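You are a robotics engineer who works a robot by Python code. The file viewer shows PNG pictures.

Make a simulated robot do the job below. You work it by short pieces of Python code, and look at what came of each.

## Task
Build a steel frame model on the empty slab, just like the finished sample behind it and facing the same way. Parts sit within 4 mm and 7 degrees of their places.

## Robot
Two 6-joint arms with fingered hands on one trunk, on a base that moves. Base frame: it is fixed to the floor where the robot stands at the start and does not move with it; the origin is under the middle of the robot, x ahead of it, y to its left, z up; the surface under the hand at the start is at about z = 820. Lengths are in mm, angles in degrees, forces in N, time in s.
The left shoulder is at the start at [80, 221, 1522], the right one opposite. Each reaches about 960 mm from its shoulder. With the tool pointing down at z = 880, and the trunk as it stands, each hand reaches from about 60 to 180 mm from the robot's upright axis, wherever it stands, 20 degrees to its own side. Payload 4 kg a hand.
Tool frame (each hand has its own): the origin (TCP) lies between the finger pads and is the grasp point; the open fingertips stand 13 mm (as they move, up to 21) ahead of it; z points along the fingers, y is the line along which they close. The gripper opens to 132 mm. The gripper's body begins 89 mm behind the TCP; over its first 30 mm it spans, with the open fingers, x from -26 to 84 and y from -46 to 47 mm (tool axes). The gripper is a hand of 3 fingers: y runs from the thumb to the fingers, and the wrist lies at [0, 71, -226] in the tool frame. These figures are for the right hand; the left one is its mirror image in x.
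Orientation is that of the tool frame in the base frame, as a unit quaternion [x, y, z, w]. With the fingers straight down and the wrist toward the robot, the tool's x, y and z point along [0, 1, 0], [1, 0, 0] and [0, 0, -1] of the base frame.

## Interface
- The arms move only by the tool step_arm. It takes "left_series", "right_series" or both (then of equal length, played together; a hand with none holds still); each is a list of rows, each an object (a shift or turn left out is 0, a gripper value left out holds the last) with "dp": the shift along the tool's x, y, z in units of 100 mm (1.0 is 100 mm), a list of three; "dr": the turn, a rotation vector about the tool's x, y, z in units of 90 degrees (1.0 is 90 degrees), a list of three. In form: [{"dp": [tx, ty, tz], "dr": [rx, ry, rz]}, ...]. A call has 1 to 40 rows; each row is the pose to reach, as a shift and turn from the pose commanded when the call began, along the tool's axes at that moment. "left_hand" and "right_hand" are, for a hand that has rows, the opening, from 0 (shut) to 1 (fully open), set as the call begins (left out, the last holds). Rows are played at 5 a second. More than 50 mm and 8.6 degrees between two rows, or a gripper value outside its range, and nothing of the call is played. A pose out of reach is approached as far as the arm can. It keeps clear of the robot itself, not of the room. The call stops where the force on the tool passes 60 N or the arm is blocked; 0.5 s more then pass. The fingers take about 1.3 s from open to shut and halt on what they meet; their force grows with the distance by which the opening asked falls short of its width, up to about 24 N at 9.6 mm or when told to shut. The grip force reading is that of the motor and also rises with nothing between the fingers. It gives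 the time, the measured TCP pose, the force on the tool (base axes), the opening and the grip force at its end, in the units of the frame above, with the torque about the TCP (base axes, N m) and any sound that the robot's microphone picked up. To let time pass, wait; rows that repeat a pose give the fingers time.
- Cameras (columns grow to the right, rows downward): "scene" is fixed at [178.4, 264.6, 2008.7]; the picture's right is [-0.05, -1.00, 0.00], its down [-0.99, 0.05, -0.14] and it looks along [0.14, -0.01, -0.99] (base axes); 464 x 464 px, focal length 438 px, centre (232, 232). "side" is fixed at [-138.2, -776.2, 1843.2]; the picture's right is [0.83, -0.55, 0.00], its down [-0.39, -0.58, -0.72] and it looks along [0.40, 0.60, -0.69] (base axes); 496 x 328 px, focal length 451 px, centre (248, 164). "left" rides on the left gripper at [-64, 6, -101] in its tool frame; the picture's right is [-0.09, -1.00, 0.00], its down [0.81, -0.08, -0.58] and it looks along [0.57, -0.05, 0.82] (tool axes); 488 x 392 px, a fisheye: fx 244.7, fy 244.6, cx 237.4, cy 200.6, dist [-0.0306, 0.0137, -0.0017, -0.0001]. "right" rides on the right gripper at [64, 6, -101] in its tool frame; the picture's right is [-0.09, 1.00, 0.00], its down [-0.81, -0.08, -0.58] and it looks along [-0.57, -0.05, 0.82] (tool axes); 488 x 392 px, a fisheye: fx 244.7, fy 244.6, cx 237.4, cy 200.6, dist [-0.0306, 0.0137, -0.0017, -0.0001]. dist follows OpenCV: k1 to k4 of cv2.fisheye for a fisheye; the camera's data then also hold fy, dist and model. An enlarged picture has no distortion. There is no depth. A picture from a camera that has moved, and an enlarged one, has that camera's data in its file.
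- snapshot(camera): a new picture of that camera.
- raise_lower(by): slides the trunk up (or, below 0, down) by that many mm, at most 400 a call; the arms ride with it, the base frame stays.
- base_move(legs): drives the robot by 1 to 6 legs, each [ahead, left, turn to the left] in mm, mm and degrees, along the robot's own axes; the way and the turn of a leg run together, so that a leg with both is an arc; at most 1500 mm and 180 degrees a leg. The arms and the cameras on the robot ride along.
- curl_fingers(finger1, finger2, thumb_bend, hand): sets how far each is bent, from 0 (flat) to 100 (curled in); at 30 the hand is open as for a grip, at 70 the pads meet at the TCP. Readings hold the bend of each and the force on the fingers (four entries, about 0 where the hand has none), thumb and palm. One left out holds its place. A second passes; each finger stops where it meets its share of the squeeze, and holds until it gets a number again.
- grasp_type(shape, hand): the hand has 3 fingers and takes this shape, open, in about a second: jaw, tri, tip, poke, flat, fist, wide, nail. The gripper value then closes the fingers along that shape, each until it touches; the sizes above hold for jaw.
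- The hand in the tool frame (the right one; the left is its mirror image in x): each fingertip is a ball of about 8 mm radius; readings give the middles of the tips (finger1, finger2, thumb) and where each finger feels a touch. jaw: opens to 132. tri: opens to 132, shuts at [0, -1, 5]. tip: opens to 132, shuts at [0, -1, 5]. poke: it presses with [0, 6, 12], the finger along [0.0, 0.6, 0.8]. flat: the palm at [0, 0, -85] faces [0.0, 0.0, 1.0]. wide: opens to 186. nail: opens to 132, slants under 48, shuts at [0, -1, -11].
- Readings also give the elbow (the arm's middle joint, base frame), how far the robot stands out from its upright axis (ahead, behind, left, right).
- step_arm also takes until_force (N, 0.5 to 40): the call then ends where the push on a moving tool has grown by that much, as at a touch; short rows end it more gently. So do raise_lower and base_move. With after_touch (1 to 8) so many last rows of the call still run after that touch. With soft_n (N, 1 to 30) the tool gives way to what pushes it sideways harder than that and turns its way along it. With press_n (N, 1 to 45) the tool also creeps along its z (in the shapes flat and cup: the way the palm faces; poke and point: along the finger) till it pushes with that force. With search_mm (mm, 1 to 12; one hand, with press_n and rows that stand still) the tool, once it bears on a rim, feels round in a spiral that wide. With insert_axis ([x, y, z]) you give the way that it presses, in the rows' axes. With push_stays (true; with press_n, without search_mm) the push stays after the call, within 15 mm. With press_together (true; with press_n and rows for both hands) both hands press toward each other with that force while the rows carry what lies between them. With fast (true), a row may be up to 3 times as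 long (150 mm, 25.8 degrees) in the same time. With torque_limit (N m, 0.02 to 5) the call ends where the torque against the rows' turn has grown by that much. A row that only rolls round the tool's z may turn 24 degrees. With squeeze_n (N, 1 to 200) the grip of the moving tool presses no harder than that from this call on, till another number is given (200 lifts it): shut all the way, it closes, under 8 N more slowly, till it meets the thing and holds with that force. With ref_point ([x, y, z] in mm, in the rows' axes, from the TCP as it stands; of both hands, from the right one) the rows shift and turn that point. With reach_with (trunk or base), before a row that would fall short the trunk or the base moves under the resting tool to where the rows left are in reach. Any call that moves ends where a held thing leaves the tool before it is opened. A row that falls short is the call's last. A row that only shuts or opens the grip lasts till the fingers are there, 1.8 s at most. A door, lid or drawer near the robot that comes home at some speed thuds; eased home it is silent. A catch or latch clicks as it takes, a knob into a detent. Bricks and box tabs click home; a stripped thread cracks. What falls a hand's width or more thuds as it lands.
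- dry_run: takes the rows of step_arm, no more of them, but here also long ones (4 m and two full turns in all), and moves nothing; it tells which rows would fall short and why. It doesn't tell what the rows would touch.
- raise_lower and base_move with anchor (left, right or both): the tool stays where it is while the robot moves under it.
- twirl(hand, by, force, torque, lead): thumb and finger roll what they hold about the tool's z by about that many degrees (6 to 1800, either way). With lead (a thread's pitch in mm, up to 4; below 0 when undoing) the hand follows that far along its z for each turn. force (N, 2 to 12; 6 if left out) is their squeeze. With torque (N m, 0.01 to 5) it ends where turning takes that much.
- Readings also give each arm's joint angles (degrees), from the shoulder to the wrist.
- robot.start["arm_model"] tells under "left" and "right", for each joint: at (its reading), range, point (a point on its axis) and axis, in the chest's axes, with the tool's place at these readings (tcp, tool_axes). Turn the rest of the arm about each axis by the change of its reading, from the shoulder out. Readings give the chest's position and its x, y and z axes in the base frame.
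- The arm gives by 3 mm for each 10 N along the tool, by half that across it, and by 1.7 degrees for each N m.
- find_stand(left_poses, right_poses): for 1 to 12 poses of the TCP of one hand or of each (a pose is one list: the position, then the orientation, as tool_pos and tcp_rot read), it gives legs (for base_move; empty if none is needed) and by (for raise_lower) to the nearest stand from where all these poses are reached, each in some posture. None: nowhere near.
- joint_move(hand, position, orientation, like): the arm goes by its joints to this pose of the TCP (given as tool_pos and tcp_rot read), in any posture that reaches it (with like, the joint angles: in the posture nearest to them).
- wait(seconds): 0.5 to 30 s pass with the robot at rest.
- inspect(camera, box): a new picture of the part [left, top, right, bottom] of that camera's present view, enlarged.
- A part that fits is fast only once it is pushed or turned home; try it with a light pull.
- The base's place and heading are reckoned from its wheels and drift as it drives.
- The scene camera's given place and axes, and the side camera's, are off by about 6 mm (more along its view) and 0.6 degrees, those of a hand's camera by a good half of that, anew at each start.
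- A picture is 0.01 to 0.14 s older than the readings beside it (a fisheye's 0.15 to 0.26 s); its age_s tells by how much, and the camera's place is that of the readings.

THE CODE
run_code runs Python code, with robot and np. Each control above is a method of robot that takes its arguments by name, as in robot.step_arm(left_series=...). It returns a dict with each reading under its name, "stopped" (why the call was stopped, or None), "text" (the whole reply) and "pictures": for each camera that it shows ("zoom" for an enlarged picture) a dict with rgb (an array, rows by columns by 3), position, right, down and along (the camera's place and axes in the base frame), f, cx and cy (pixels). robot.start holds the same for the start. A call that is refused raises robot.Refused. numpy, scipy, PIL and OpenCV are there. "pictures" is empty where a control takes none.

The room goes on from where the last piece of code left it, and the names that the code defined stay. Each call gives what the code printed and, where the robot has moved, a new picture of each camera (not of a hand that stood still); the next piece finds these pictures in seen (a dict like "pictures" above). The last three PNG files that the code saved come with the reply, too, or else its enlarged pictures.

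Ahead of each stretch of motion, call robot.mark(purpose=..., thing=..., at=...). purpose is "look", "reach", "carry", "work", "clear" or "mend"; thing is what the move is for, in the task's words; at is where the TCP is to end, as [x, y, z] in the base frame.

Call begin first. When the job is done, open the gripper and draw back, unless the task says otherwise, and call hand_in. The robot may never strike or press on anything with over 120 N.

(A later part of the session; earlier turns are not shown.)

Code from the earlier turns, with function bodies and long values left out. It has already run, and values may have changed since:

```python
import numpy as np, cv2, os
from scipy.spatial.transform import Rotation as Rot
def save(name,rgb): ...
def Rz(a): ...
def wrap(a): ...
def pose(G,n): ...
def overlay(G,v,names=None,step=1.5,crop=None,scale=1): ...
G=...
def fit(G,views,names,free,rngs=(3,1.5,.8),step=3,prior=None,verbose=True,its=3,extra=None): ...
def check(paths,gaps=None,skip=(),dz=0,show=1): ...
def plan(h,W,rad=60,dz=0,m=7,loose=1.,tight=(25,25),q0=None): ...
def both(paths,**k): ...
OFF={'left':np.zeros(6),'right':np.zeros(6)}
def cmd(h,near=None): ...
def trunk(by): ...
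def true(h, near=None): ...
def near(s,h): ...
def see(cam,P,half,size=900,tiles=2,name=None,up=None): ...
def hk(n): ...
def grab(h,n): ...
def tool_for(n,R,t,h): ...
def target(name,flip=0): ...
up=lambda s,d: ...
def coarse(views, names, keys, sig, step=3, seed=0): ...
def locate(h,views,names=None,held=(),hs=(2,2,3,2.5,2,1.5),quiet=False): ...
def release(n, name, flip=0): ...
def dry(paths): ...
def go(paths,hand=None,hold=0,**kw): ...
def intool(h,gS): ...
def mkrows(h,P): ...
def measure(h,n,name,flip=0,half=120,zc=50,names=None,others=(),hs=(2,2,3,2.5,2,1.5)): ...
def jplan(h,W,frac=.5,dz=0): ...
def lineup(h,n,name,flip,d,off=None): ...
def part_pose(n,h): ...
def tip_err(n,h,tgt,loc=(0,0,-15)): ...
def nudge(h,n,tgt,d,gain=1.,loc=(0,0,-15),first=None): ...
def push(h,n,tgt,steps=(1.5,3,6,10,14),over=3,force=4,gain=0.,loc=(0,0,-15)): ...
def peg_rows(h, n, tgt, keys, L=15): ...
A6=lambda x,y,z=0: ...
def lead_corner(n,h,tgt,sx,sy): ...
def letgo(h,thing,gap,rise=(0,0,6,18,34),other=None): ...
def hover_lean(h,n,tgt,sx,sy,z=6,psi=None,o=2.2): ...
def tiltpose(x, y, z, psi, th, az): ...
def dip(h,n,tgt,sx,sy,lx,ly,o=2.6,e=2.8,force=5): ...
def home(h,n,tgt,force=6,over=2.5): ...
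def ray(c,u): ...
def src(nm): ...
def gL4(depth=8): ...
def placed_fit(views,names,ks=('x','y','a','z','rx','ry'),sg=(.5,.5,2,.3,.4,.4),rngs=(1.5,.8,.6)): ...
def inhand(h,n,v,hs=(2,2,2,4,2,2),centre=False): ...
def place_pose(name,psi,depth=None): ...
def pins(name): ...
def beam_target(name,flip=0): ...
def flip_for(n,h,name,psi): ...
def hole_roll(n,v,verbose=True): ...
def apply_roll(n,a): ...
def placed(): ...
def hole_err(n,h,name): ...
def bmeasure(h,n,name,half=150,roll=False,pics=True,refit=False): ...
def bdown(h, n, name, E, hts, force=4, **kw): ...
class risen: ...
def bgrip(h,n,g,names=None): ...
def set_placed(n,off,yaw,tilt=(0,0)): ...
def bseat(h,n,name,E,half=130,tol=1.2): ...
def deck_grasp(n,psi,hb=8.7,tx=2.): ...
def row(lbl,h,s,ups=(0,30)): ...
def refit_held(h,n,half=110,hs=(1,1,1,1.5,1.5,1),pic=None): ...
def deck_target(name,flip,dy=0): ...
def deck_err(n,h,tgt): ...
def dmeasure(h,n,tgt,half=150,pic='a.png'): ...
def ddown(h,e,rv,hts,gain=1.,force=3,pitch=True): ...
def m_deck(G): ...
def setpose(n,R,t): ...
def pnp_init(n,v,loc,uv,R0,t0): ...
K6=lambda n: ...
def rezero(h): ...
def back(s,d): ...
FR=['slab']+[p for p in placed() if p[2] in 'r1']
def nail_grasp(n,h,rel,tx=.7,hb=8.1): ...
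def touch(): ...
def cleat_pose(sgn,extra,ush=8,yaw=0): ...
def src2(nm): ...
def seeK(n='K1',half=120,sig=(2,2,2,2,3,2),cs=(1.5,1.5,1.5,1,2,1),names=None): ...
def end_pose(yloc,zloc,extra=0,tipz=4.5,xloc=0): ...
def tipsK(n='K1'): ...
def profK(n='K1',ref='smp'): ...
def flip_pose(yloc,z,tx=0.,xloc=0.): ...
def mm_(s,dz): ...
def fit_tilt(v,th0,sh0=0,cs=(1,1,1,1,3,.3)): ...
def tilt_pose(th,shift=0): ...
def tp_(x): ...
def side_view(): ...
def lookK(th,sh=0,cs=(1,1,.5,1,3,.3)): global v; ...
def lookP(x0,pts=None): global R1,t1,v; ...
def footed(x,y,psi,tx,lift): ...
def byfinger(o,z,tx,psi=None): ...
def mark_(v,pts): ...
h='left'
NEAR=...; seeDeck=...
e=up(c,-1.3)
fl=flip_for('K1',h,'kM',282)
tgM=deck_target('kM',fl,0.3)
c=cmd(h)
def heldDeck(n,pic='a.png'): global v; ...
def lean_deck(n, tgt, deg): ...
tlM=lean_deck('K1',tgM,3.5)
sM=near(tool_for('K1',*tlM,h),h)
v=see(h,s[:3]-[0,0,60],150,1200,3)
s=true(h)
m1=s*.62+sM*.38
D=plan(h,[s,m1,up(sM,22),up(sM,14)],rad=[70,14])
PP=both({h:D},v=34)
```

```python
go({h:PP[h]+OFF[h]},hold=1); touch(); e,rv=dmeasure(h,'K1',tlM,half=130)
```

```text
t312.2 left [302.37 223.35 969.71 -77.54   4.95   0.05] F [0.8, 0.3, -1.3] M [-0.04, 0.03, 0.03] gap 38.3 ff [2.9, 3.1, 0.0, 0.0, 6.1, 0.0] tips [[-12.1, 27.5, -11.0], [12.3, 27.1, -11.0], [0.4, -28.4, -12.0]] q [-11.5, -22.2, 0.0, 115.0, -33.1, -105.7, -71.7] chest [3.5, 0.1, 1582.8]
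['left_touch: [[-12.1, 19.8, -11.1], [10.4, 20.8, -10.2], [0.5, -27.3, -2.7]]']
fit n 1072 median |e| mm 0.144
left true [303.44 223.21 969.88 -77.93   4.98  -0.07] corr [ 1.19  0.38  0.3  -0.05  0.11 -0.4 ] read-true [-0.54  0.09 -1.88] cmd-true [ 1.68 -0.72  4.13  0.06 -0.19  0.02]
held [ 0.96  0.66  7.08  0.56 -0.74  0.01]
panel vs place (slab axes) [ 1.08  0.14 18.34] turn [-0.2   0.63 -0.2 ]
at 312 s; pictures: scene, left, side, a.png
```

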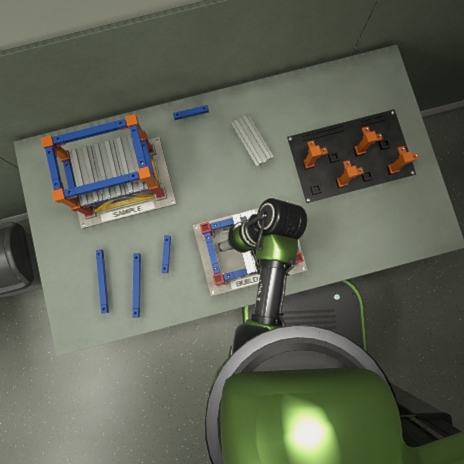

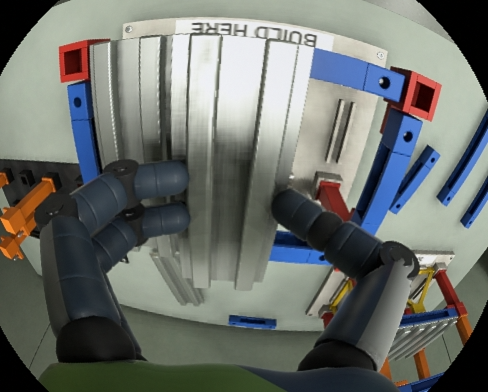

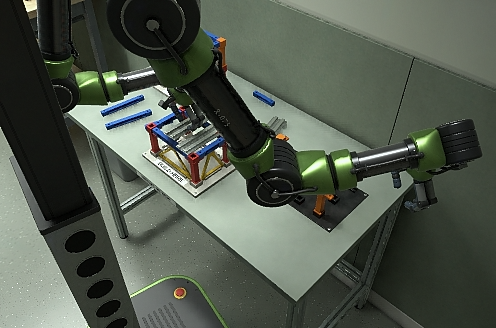

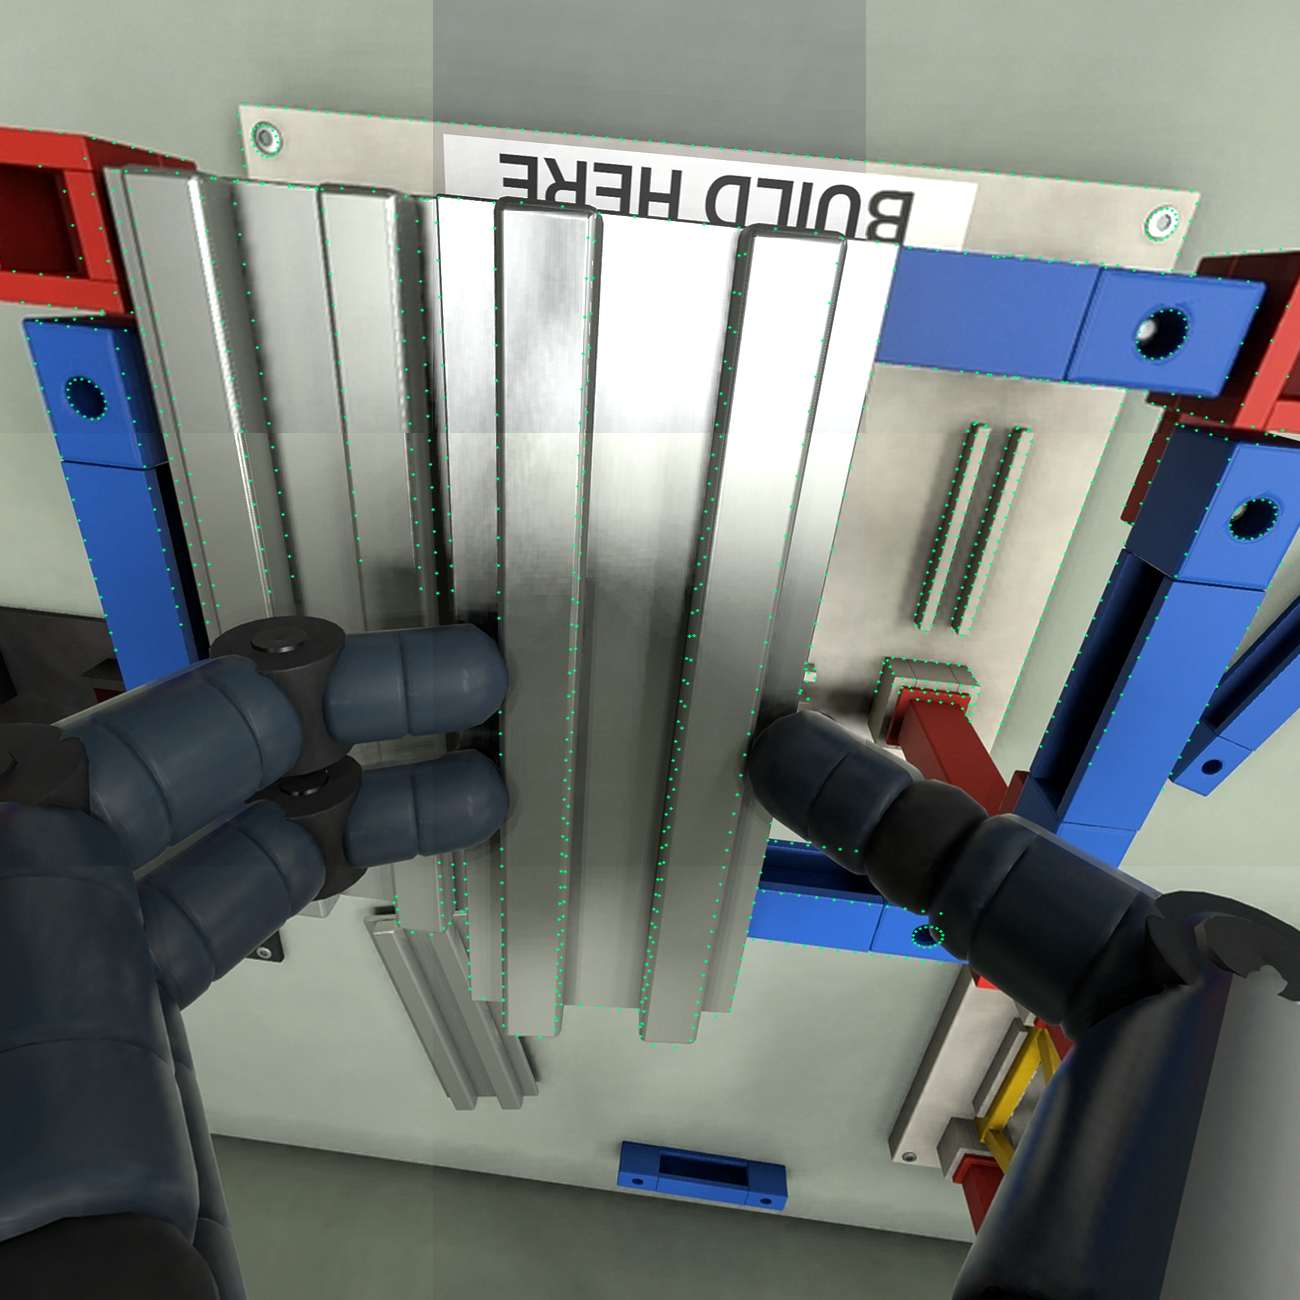

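```python
ddown(h,e,rv,[15,11,8,7],gain=1.,force=2.5); e,rv=dmeasure(h,'K1',tlM,half=130,pic=None); touch()
```

```text
t313.5 left [301.77 221.61 956.16 -77.66   5.04  -0.1 ] F [-0.6, 0.2, -1.8] M [0.0, 0.02, -0.01] gap 38.3 ff [3.0, 3.2, 0.1, 0.0, 6.0, 0.0] tips [[-12.1, 27.5, -11.0], [12.3, 27.1, -11.0], [0.4, -28.4, -12.0]] q [-11.7, -22.2, 0.0, 113.0, -32.7, -104.2, -70.4] chest [3.4, 0.1, 1582.8]
fit n 1009 median |e| mm 0.142
left true [301.49 222.39 957.43 -77.67   5.04  -0.2 ] corr [-0.12  0.84  1.38 -0.02  0.1  -0.03] read-true [-1.29  1.21 -0.63] cmd-true [ 2.61 -0.26  5.26 -0.   -0.25  0.16]
held [ 0.99  0.67  7.08  0.63 -0.77  0.03]
panel vs place (slab axes) [-0.98 -0.25  5.88] turn [-0.19  0.79  0.03]
['left_touch: [[-11.5, 20.1, -11.4], [10.1, 20.3, -9.9], [0.1, -27.2, -1.9]]']
at 314 s; pictures: scene, left, side, 2128_zoom.png, 2129_zoom.png, 2130_zoom.png
```

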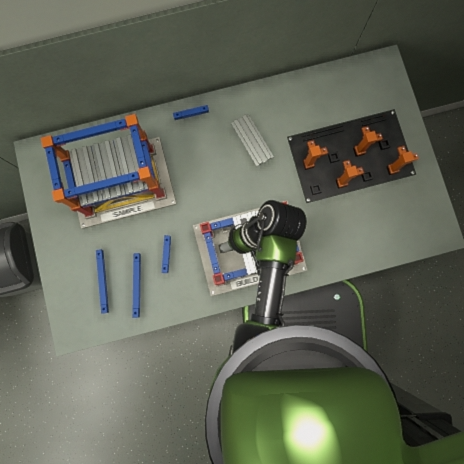

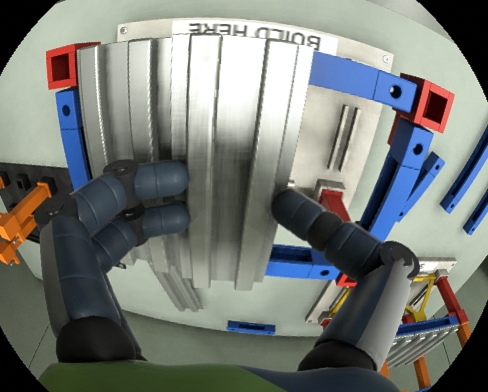

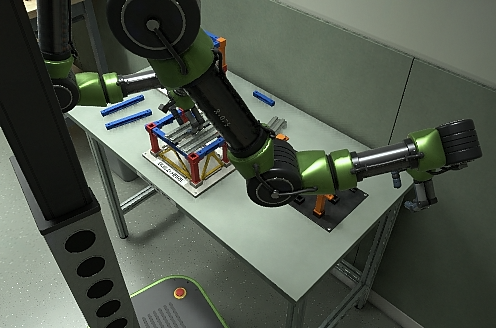

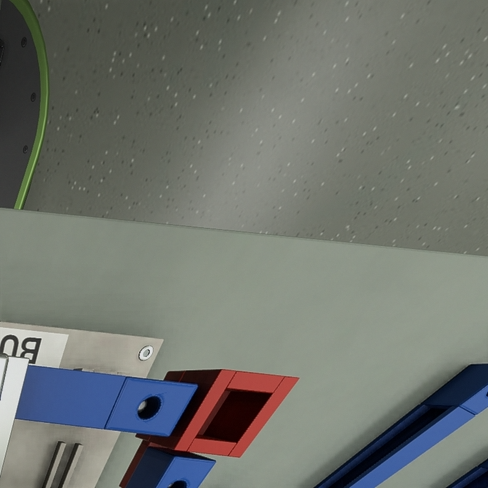

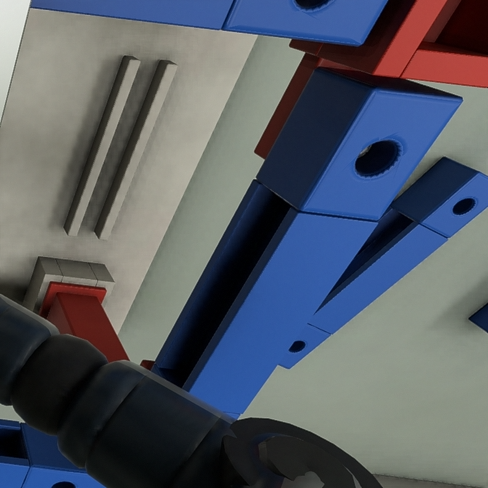

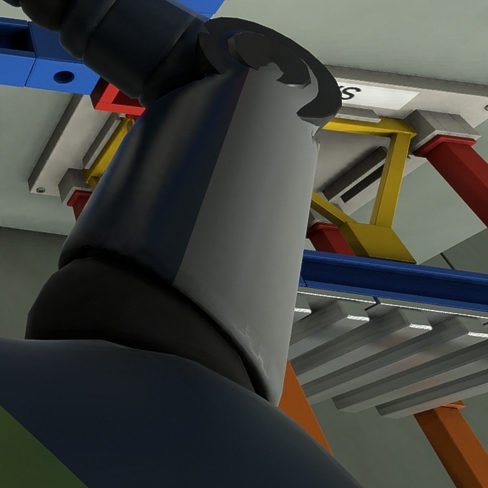

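```python
ddown(h,e,rv,[4,2,.7,0],gain=.7,force=2.5); e,rv=dmeasure(h,'K1',tlM,half=130); touch()
```

```text
t315.1 left [301.48 223.22 953.35 -77.58   4.98  -0.01] F [0.4, 1.4, 0.1] M [0.06, 0.0, 0.01] gap 38.3 ff [3.1, 3.3, 0.1, 0.0, 6.5, 0.0] tips [[-12.1, 27.5, -11.0], [12.3, 27.1, -11.0], [0.4, -28.4, -12.0]] q [-11.5, -22.0, 0.0, 112.1, -32.7, -103.5, -70.2] chest [3.3, -0.0, 1582.8]
fit n 947 median |e| mm 0.137
left true [302.92 222.98 952.87 -77.69   5.02  -0.13] corr [ 1.61 -0.   -0.35 -0.06  0.11 -0.12] read-true [-0.62 -0.28  0.33] cmd-true [ 1.81 -0.53  3.94 -0.01 -0.24  0.09]
held [ 0.67  0.67  7.06  0.68 -0.22  0.01]
panel vs place (slab axes) [0.23 0.02 1.34] turn [-0.12  0.18  0.09]
['left_touch: [[-12.4, 19.6, -10.4], [12.1, 20.6, -10.4], [0.3, -27.0, -1.3]]']
at 315 s; pictures: scene, left, side, a.png
```

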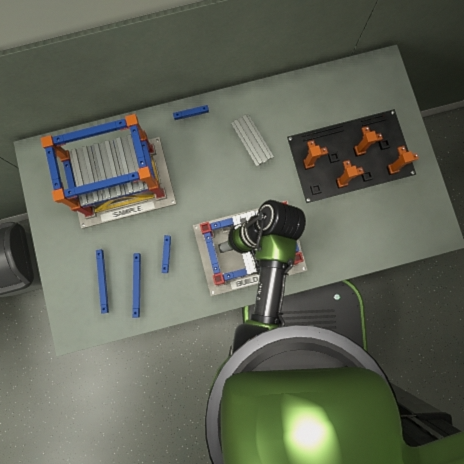

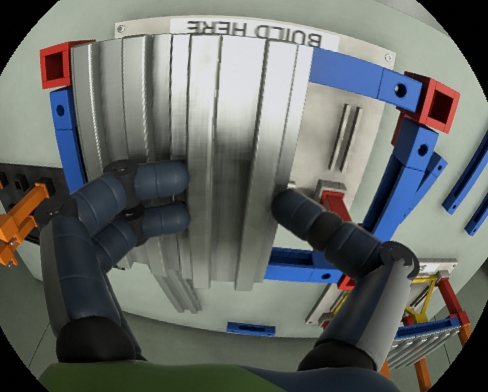

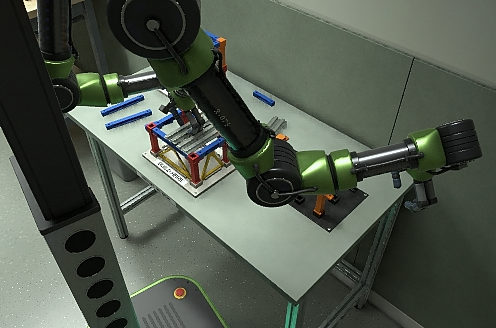

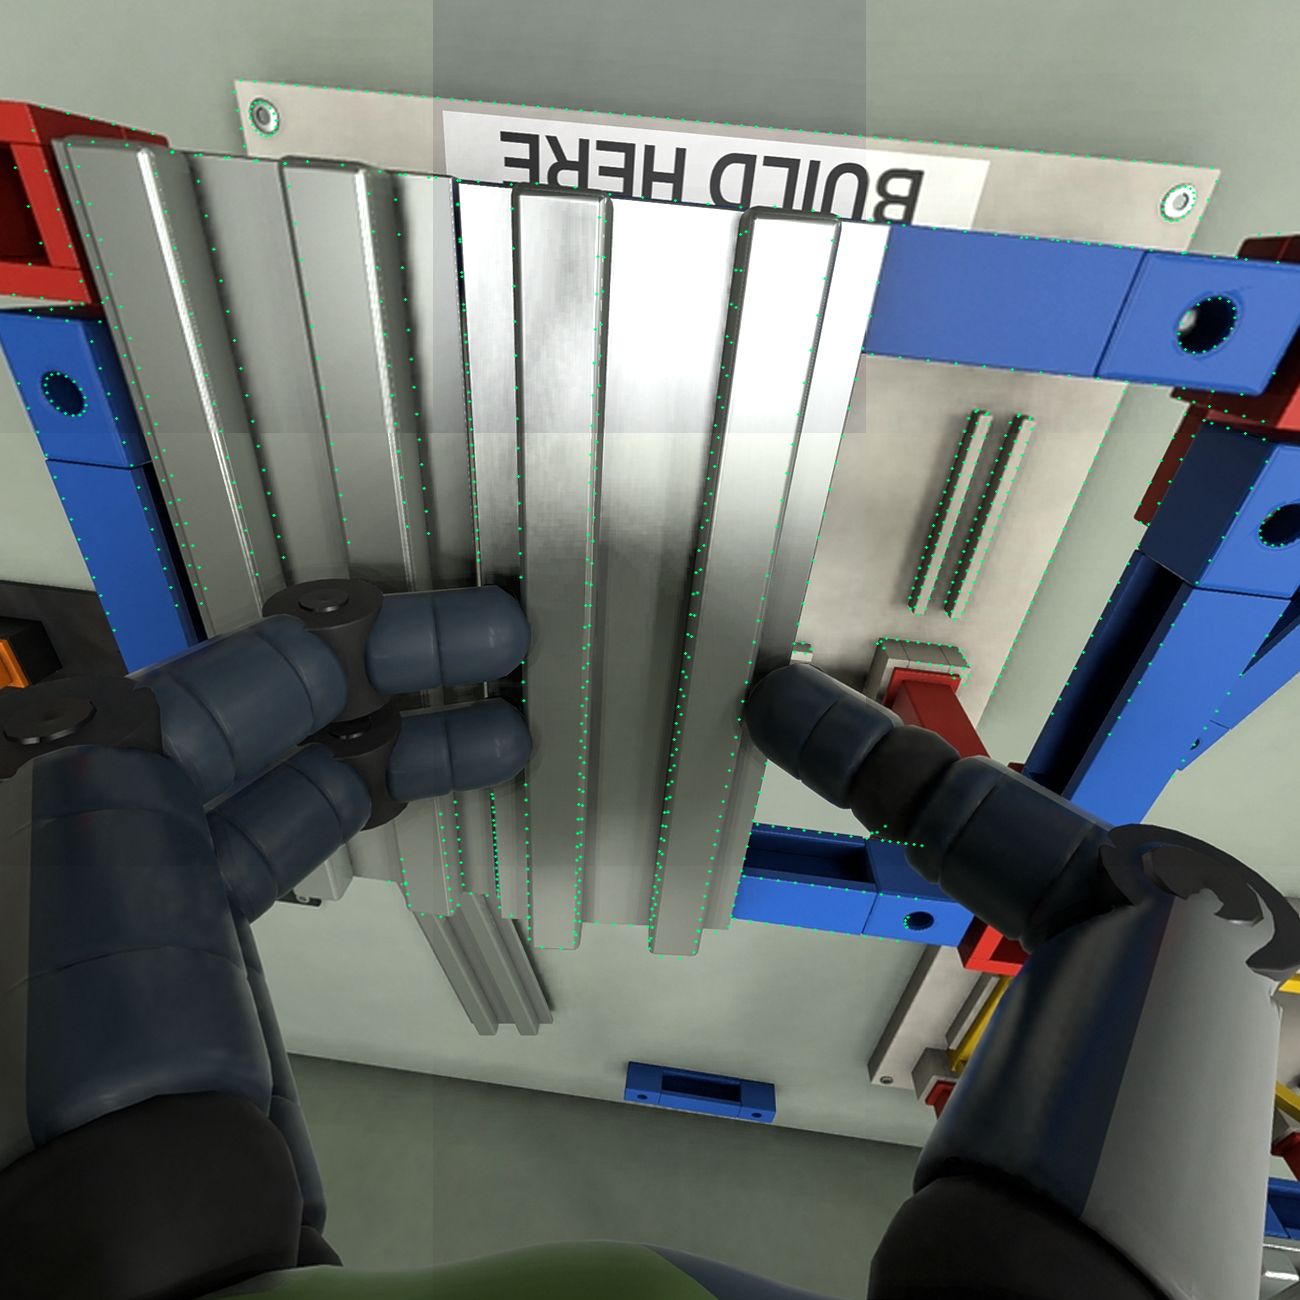

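```python
c=cmd(h); P=np.array([up(c,d) for d in(0,0.5,4,12,22)]); robot.mark(purpose='clear',thing='middle deck panel',at=[float(x) for x in (P[-1]-OFF[h])[:3]])
go({h:P},hand={h:42/132}); release('K1','kM',fl); touch()
def deckfit(names,half=130):
    global v
    v=see(h,target('kM')[1],half,1300,3); locate(h,[v],names=FR)
    for n in names:
        ks=K6(n); pr={k:(G[k],s_) for k,s_ in zip(ks,(2,2,1,1,1,1))}
        coarse([v],[n],ks[:2]+[ks[3]],(.7,.7,.4),step=2); fit(G,[v],[n],ks,rngs=(1,.6,.5),step=1.5,prior=pr,verbose=False)
        print(n,np.round(Rz(G['slab.a']).T@(pose(G,n)[1]-target(n[2:])[1]),2),np.round([wrap(2*(G[n+'.a']-G['slab.a']))/2,G[n+'.rx'],G[n+'.ry']],2))
    save('a.png',overlay(G,v,['slab']+placed(),step=4))
deckfit(['p_kM','p_kR'])
```

```text
t316.6 left [300.97 222.72 974.38 -77.59   4.97  -0.07] F [1.2, 0.2, 0.0] M [-0.03, 0.03, -0.04] gap 41.9 ff [0.0, 0.0, 0.0, 0.1, 0.1, 0.1] tips [[-12.0, 29.2, -11.8], [12.2, 29.0, -10.8], [-0.2, -29.7, -12.3]] q [-11.4, -22.4, 0.0, 115.9, -33.2, -106.3, -72.2] chest [3.2, -0.0, 1582.8]
[]
fit n 1112 median |e| mm 0.117
left true [301.98 223.37 972.76 -77.64   5.04  -0.15] corr [ 1.1   0.86 -1.54 -0.09  0.06 -0.06] read-true [-0.08  0.83  0.24] cmd-true [ 2.75 -0.92  6.04 -0.06 -0.26  0.1 ]
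p_kM [0.53 0.59 0.34] [ 0.12 -1.27  0.12]
p_kR [-0.35 -0.69 -0.24] [ 0.34 -1.19 -0.44]
at 317 s; pictures: scene, left, side, a.png
```

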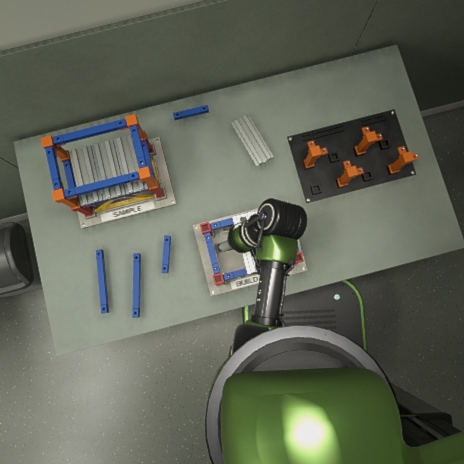

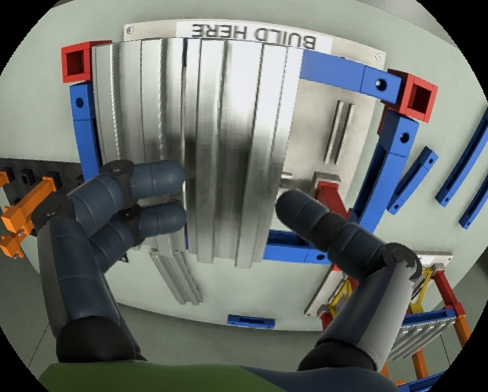

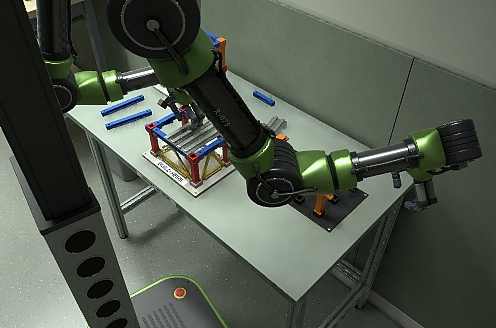

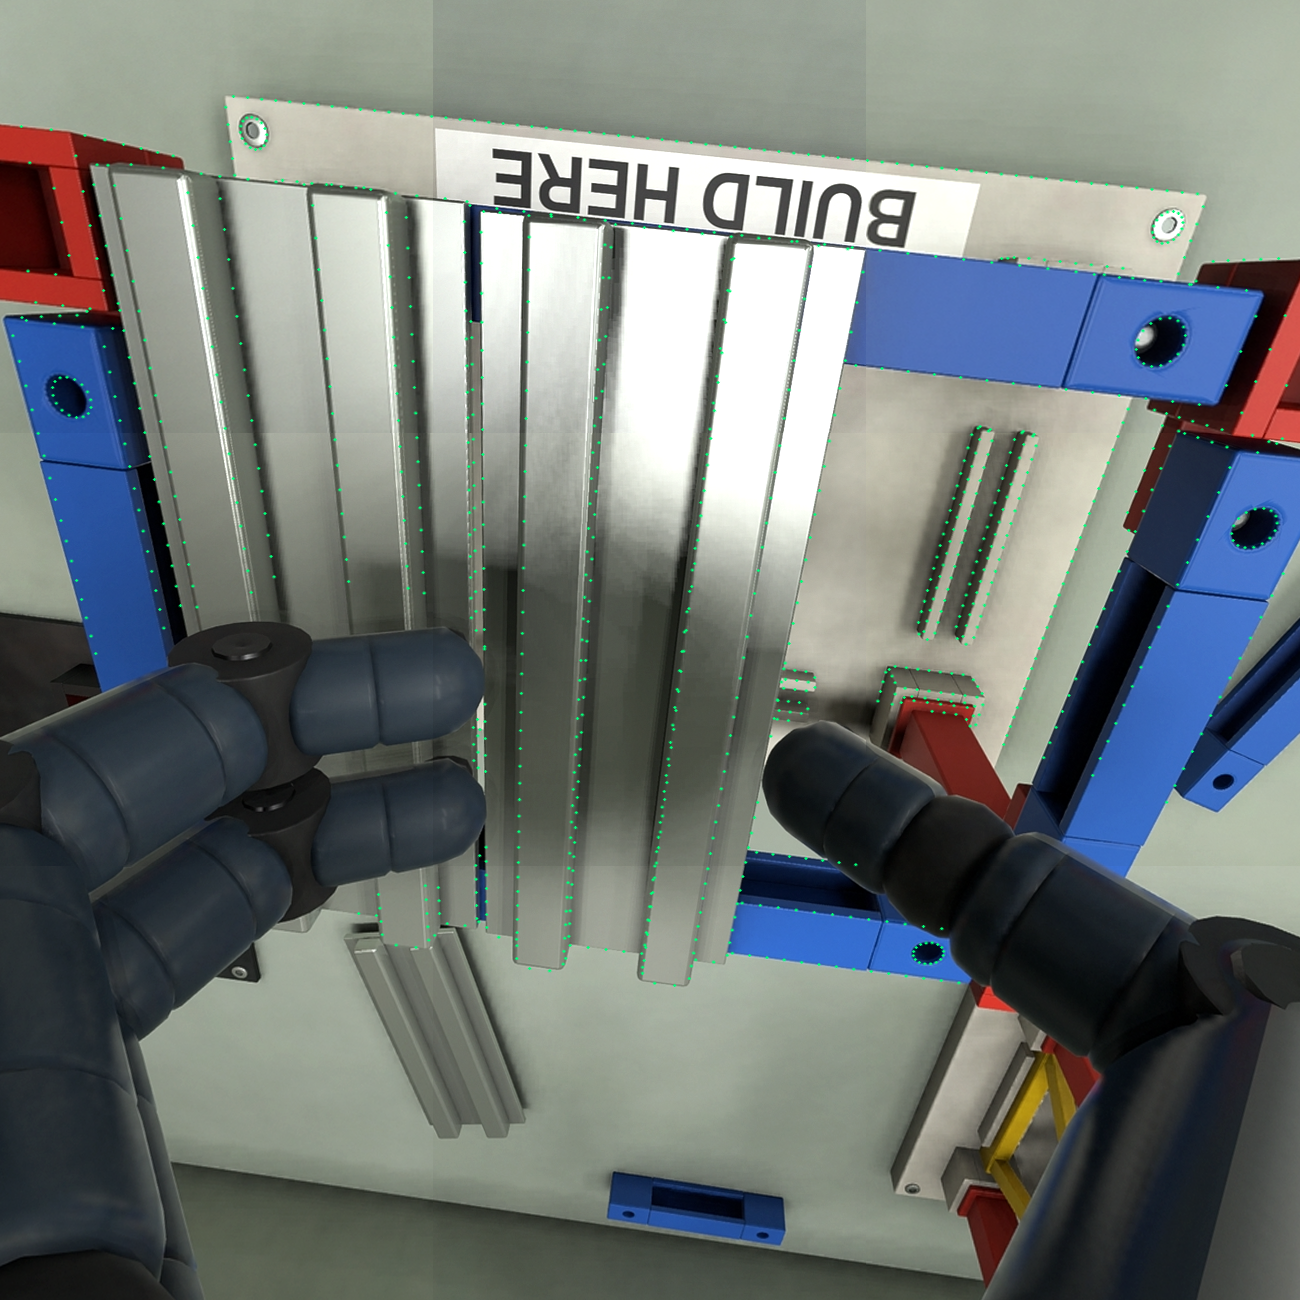

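```python
for n in('p_kM','p_kR'): G[n+'.rx']=G[n+'.ry']=0.; G[n+'.z']=0.
s=true(h); g=nail_grasp('K2',h,270); DZ2=95; e=up(g,DZ2+16); print(g,mm_(e,0),mm_(up(g,DZ2),0))
mid=s*.5+e*.5; mid[2]=982
D=plan(h,[s,mid,e],rad=90); PP=both({h:D},v=44); check(PP,{h:42},show=1)
if dry({h:PP[h]+OFF[h]}):
    robot.mark(purpose='reach',thing='left deck panel',at=[float(x) for x in g[:3]])
    go({h:PP[h]+OFF[h]})
    NEAR2=['rack','S2','c01','c10','c12','c03','slab','smp']+[p for p in placed() if p[2] in 'r1']
    seeDeck('K2',NEAR2,half=170); g=nail_grasp('K2',h,270); intool(h,g)
```

```text
[609.08 199.3  825.69 -63.     0.7   -0.  ] 18.0 22.8
 0 | l [312 223 973 -77   5   0] q[ -11  -20  115  -33 -107  -72] m  8    3 p_kM | arms 302
 1 | l [341 220 975 -76   5   0] q[ -11  -16  111  -34 -108  -73] m  7    1 p_kM | arms 302
 2 | l [380 218 976 -76   5   1] q[ -10  -11  107  -34 -108  -73] m  7    2 p_kM | arms 302
 3 | l [419 215 976 -75   5   2] q[ -10   -5  102  -34 -108  -72] m  7   24 p_kR | arms 302
 4 | l [458 211 974 -73   4   2] q[  -9    1   94  -34 -108  -70] m  7   59 p_rBR | arms 302
 5 | l [496 208 968 -70   4   2] q[  -9    8   85  -34 -108  -67] m  7   93 p_rBR | arms 302
 6 | l [534 205 959 -67   3   1] q[  -9   16   73  -33 -107  -63] m  8   96 c10 | arms 302
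 7 | l [572 202 948 -65   1   0] q[  -9   25   58  -32 -104  -58] m 11   96 c10 | arms 301
 8 | l [600 200 939 -63   1   0] q[ -8  33  43 -32 -99 -54] m 16   90 K2 | arms 300
 9 | l [609 199 937 -63   1   0] q[ -8  36  37 -31 -97 -52] m 18   88 K2 | arms 300
{'left m': (7.0, 1), 'left': (0.6, 'p_kM', 1), 'arms': (300, 8)}
['every row is in reach']
t319.9 left [610.04 199.73 938.   -62.8    0.53  -0.04] F [-0.8, 0.2, -0.3] M [-0.04, 0.02, 0.01] gap 41.9 ff [0.1, 0.0, 0.1, 0.0, 0.0, 0.0] tips [[-12.0, 29.2, -11.8], [12.2, 29.0, -10.8], [-0.2, -29.7, -12.3]] q [-8.3, 36.0, 0.0, 36.4, -31.4, -96.8, -51.4] chest [4.3, -1.7, 1585.3]
fit n 311 median |e| mm 0.056
left true [611.85 199.07 936.71 -62.84   0.55  -0.04] corr [ 1.78 -0.59 -1.29 -0.02 -0.01 -0.04] read-true [-0.75 -0.47  0.19] cmd-true [-0.02 -0.69  6.03 -0.22 -0.1   0.15]
Traceback (most recent call last):
  File "code237", line 9, in <module>
    seeDeck('K2',NEAR2,half=170); g=nail_grasp('K2',h,270); intool(h,g)
    ~~~~~~~^^^^^^^^^^^^^^^^^^^^^
  File "code227", line 14, in seeDeck
    ks=[n+'.x',n+'.y',n+'.a']; coarse([v],[n],ks,(.7,.7,.5),step=2); fit(G,[v],[n],ks,rngs=(1,.6,.5),step=1.5,verbose=False); print([round(float(G[k]),2) for k in K6(n)])
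                                                                                                                                                 ~^^^
KeyError: 'K2.z'
at 320 s; pictures: scene, left, side, 2168_zoom.png, 2169_zoom.png, 2170_zoom.png
```

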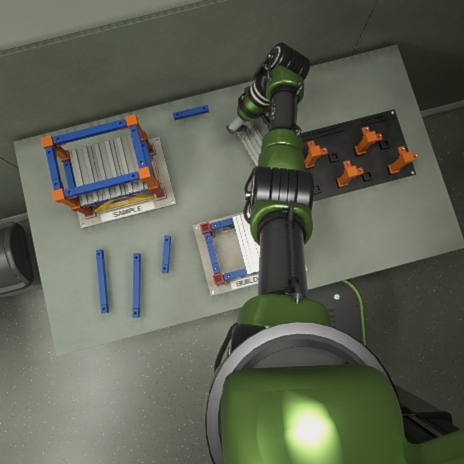

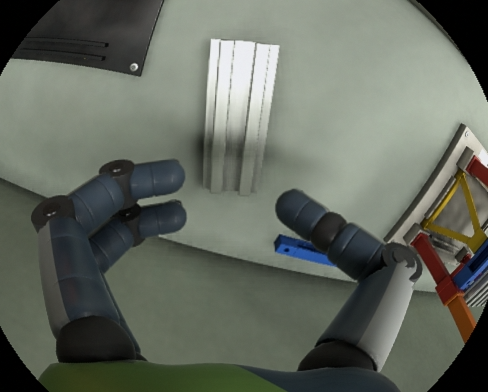

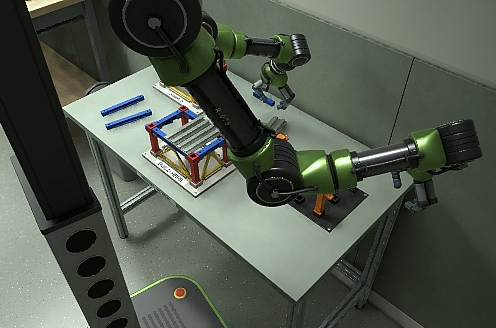

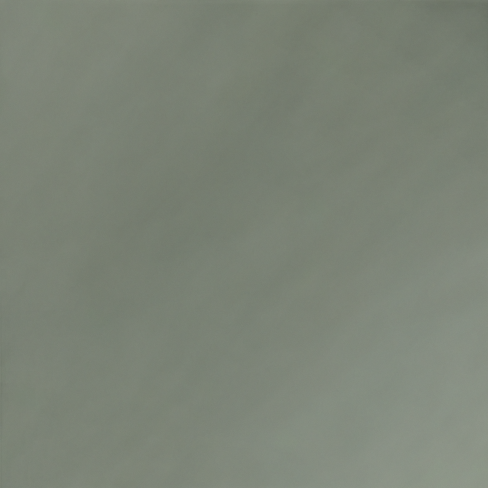

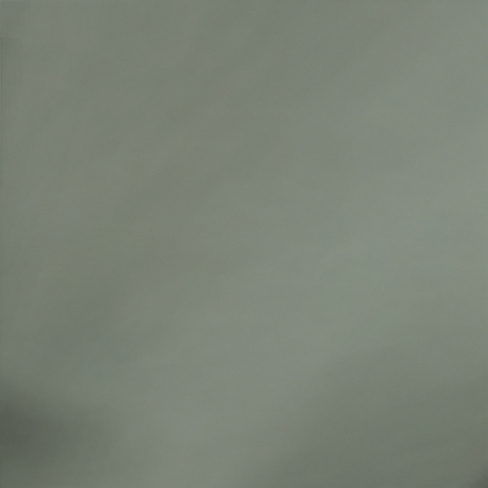

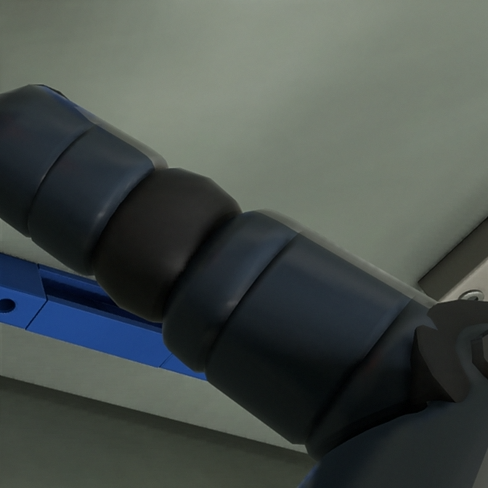

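```python
for k in ('z','rx','ry'):
    G['K2.'+k]=0.
for nm in ('nail_grasp','seeDeck','heldDeck','go','trunk','grab','flip_for','deck_target','lean_deck','dmeasure','ddown','release','deckfit','check','dry','true','locate','took','brief'):
    try:
        src2(nm)
    except Exception as e:
        try: src(nm)
        except Exception as e2: print(nm,'??',e,e2)
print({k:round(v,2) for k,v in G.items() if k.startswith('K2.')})
print(cmd('left'),true('left'),OFF)
```

```text
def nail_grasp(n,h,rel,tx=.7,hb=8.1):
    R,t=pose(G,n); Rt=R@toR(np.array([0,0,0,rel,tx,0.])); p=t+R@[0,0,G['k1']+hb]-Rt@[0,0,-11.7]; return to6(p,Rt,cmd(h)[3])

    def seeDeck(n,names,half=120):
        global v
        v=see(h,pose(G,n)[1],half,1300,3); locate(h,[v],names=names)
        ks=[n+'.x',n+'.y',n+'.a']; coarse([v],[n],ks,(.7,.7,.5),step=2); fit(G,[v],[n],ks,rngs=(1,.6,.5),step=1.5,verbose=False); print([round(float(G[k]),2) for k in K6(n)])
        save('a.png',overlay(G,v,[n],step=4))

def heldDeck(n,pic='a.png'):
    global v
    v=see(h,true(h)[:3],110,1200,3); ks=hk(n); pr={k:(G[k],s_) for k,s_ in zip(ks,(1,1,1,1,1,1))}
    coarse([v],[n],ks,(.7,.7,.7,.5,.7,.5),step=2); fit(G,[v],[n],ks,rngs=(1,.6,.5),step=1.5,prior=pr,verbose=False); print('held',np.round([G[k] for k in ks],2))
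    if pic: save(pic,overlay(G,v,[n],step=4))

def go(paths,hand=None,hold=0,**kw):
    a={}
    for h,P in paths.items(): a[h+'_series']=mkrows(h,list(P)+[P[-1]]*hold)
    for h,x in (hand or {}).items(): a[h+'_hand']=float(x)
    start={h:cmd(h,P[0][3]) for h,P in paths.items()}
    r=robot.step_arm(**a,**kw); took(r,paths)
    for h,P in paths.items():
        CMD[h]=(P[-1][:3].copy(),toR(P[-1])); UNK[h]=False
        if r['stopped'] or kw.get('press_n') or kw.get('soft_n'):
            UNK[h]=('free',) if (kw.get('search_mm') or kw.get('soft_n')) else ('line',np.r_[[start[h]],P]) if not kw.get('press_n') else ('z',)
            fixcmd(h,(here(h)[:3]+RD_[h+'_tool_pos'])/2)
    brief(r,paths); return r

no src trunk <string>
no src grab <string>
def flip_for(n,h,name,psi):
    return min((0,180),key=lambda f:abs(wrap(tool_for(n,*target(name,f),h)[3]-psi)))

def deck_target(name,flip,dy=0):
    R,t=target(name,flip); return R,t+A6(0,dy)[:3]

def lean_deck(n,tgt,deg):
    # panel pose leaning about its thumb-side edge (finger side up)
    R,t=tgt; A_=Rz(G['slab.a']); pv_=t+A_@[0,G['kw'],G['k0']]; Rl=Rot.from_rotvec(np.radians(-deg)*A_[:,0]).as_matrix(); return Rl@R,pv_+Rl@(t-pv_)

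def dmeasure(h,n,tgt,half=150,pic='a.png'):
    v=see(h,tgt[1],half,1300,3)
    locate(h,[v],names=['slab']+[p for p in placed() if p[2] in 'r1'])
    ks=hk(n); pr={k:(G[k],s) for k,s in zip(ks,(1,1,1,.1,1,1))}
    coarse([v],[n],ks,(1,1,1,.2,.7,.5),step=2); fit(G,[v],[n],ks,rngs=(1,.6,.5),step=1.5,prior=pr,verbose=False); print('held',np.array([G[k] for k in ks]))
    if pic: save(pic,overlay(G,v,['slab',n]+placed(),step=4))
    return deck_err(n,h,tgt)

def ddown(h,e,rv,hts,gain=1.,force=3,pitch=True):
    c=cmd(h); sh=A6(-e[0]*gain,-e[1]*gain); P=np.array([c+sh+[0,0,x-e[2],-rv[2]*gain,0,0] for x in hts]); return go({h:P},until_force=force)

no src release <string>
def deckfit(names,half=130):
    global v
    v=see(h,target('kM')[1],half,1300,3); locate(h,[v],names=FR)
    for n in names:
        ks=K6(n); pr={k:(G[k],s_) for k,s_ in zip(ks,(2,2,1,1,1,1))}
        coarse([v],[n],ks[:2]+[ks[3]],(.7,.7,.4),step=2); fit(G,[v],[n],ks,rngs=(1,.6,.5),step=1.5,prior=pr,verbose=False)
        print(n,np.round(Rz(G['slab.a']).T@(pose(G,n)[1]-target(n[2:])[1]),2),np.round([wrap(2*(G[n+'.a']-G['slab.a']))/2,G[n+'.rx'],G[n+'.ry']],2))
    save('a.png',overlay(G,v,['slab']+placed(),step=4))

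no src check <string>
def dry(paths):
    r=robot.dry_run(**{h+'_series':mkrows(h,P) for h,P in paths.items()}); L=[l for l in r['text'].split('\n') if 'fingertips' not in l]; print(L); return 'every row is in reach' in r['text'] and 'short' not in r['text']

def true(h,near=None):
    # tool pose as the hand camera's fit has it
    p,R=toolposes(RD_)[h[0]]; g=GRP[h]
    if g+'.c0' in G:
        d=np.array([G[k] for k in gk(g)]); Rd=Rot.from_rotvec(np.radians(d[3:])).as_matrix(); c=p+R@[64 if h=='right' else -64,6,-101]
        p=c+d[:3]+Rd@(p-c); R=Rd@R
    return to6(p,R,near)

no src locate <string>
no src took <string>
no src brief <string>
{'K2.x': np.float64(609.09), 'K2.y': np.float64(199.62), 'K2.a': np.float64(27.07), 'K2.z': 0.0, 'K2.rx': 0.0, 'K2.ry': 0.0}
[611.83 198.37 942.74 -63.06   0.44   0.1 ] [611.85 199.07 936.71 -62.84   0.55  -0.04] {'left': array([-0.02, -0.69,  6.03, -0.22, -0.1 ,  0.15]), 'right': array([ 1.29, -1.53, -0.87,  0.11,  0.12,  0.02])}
at 320 s; pictures: none, as the robot has not moved
```

```python
import inspect as _i, linecache
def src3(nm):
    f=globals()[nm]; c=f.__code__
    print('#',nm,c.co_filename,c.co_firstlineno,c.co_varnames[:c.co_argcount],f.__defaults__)
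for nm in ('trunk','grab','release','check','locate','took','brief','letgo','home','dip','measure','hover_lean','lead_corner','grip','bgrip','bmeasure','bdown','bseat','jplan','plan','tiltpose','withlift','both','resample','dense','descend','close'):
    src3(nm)
g=nail_grasp('K2','left',270); print(g)
print(true('left')-g)
import os; print(os.listdir('/workdir/runs/start0'))
```

```text
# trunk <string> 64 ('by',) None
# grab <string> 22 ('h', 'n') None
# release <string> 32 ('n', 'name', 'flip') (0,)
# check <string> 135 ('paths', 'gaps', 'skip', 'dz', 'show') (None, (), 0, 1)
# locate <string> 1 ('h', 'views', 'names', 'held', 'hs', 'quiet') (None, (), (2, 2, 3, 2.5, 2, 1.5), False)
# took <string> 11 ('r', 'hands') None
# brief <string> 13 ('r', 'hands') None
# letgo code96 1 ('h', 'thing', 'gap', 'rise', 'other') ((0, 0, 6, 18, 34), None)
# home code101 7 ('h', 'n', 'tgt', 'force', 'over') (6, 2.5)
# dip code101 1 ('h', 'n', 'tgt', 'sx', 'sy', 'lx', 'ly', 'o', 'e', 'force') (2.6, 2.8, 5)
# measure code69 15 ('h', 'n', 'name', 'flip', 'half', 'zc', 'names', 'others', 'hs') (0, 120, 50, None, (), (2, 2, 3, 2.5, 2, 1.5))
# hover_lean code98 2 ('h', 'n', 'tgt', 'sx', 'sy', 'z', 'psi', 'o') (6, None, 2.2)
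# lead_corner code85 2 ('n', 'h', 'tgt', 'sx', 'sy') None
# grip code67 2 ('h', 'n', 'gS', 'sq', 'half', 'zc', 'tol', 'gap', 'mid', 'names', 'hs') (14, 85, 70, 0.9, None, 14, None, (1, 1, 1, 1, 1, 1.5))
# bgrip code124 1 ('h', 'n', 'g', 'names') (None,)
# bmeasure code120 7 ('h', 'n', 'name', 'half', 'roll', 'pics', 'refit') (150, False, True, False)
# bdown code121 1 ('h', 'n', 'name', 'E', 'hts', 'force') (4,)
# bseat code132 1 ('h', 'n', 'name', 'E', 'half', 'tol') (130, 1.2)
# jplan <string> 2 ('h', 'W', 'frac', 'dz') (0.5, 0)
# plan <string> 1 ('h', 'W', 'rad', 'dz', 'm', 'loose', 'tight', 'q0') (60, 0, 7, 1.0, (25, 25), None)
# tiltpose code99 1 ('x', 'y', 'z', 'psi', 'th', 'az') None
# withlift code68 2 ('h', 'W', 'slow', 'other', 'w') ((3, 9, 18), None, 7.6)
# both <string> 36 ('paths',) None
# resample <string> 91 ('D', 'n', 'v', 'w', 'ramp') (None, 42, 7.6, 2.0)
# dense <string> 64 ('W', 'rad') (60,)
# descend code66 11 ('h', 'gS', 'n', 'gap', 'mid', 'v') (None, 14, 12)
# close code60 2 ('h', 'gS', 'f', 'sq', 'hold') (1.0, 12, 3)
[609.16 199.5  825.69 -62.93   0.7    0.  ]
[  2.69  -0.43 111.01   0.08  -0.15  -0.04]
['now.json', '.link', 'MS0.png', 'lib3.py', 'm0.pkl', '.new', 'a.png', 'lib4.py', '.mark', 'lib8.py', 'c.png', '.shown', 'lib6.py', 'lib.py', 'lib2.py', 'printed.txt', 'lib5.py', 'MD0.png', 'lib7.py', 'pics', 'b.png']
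at 320 s; pictures: none, as the robot has not moved
```

```python
h='left'
robot.mark(purpose='reach',thing='left deck panel',at=[float(x) for x in g[:3]])
trunk(-95)
seeDeck('K2',NEAR2)
g=nail_grasp('K2','left',270); print(g, true(h)-g, OFF[h])
```

```text
t321.6 left [611.23 199.92 842.89 -62.78   0.54  -0.05] F [-0.2, -0.1, 0.1] M [0.0, 0.02, 0.01] gap 41.9 ff [0.0, 0.0, 0.0, 0.0, 0.1, 0.1] tips [[-12.0, 29.2, -11.8], [12.2, 29.0, -10.8], [-0.2, -29.7, -12.3]] q [-8.3, 35.9, 0.0, 36.6, -31.4, -96.8, -51.4] chest [4.4, -0.4, 1490.9]
t321.6 right [ 540.79 -402.38  980.82 -103.06   -0.38   -0.16] F [0.7, 0.1, -0.6] M [0.02, 0.0, 0.01] gap 42.3 ff [0.1, 0.0, 0.0, 0.1, 0.0, 0.0] tips [[12.0, 29.8, -11.0], [-11.5, 28.7, -11.2], [0.0, -30.8, -11.5]] q [29.6, 20.8, 0.0, 84.6, 42.2, -112.3, 87.6] chest [4.4, -0.4, 1490.9]
trunk moved -94.39999999999986
fit n 137 median |e| mm 0.084
left true [610.96 199.1  842.8  -62.83   0.55  -0.03] corr [-0.33 -0.77 -0.11  0.   -0.02 -0.05] read-true [ 0.04  0.9  -1.1 ] cmd-true [ 0.87 -0.72  4.94 -0.22 -0.1   0.14]
[609.32, 199.47, 0.0, 26.44, 0.0, 0.0]
[609.38 199.34 825.69 -63.56   0.7    0.  ] [ 1.57 -0.24 17.11  0.72 -0.15 -0.03] [ 0.87 -0.72  4.94 -0.22 -0.1   0.14]
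at 322 s; pictures: scene, right, left, side, a.png
```

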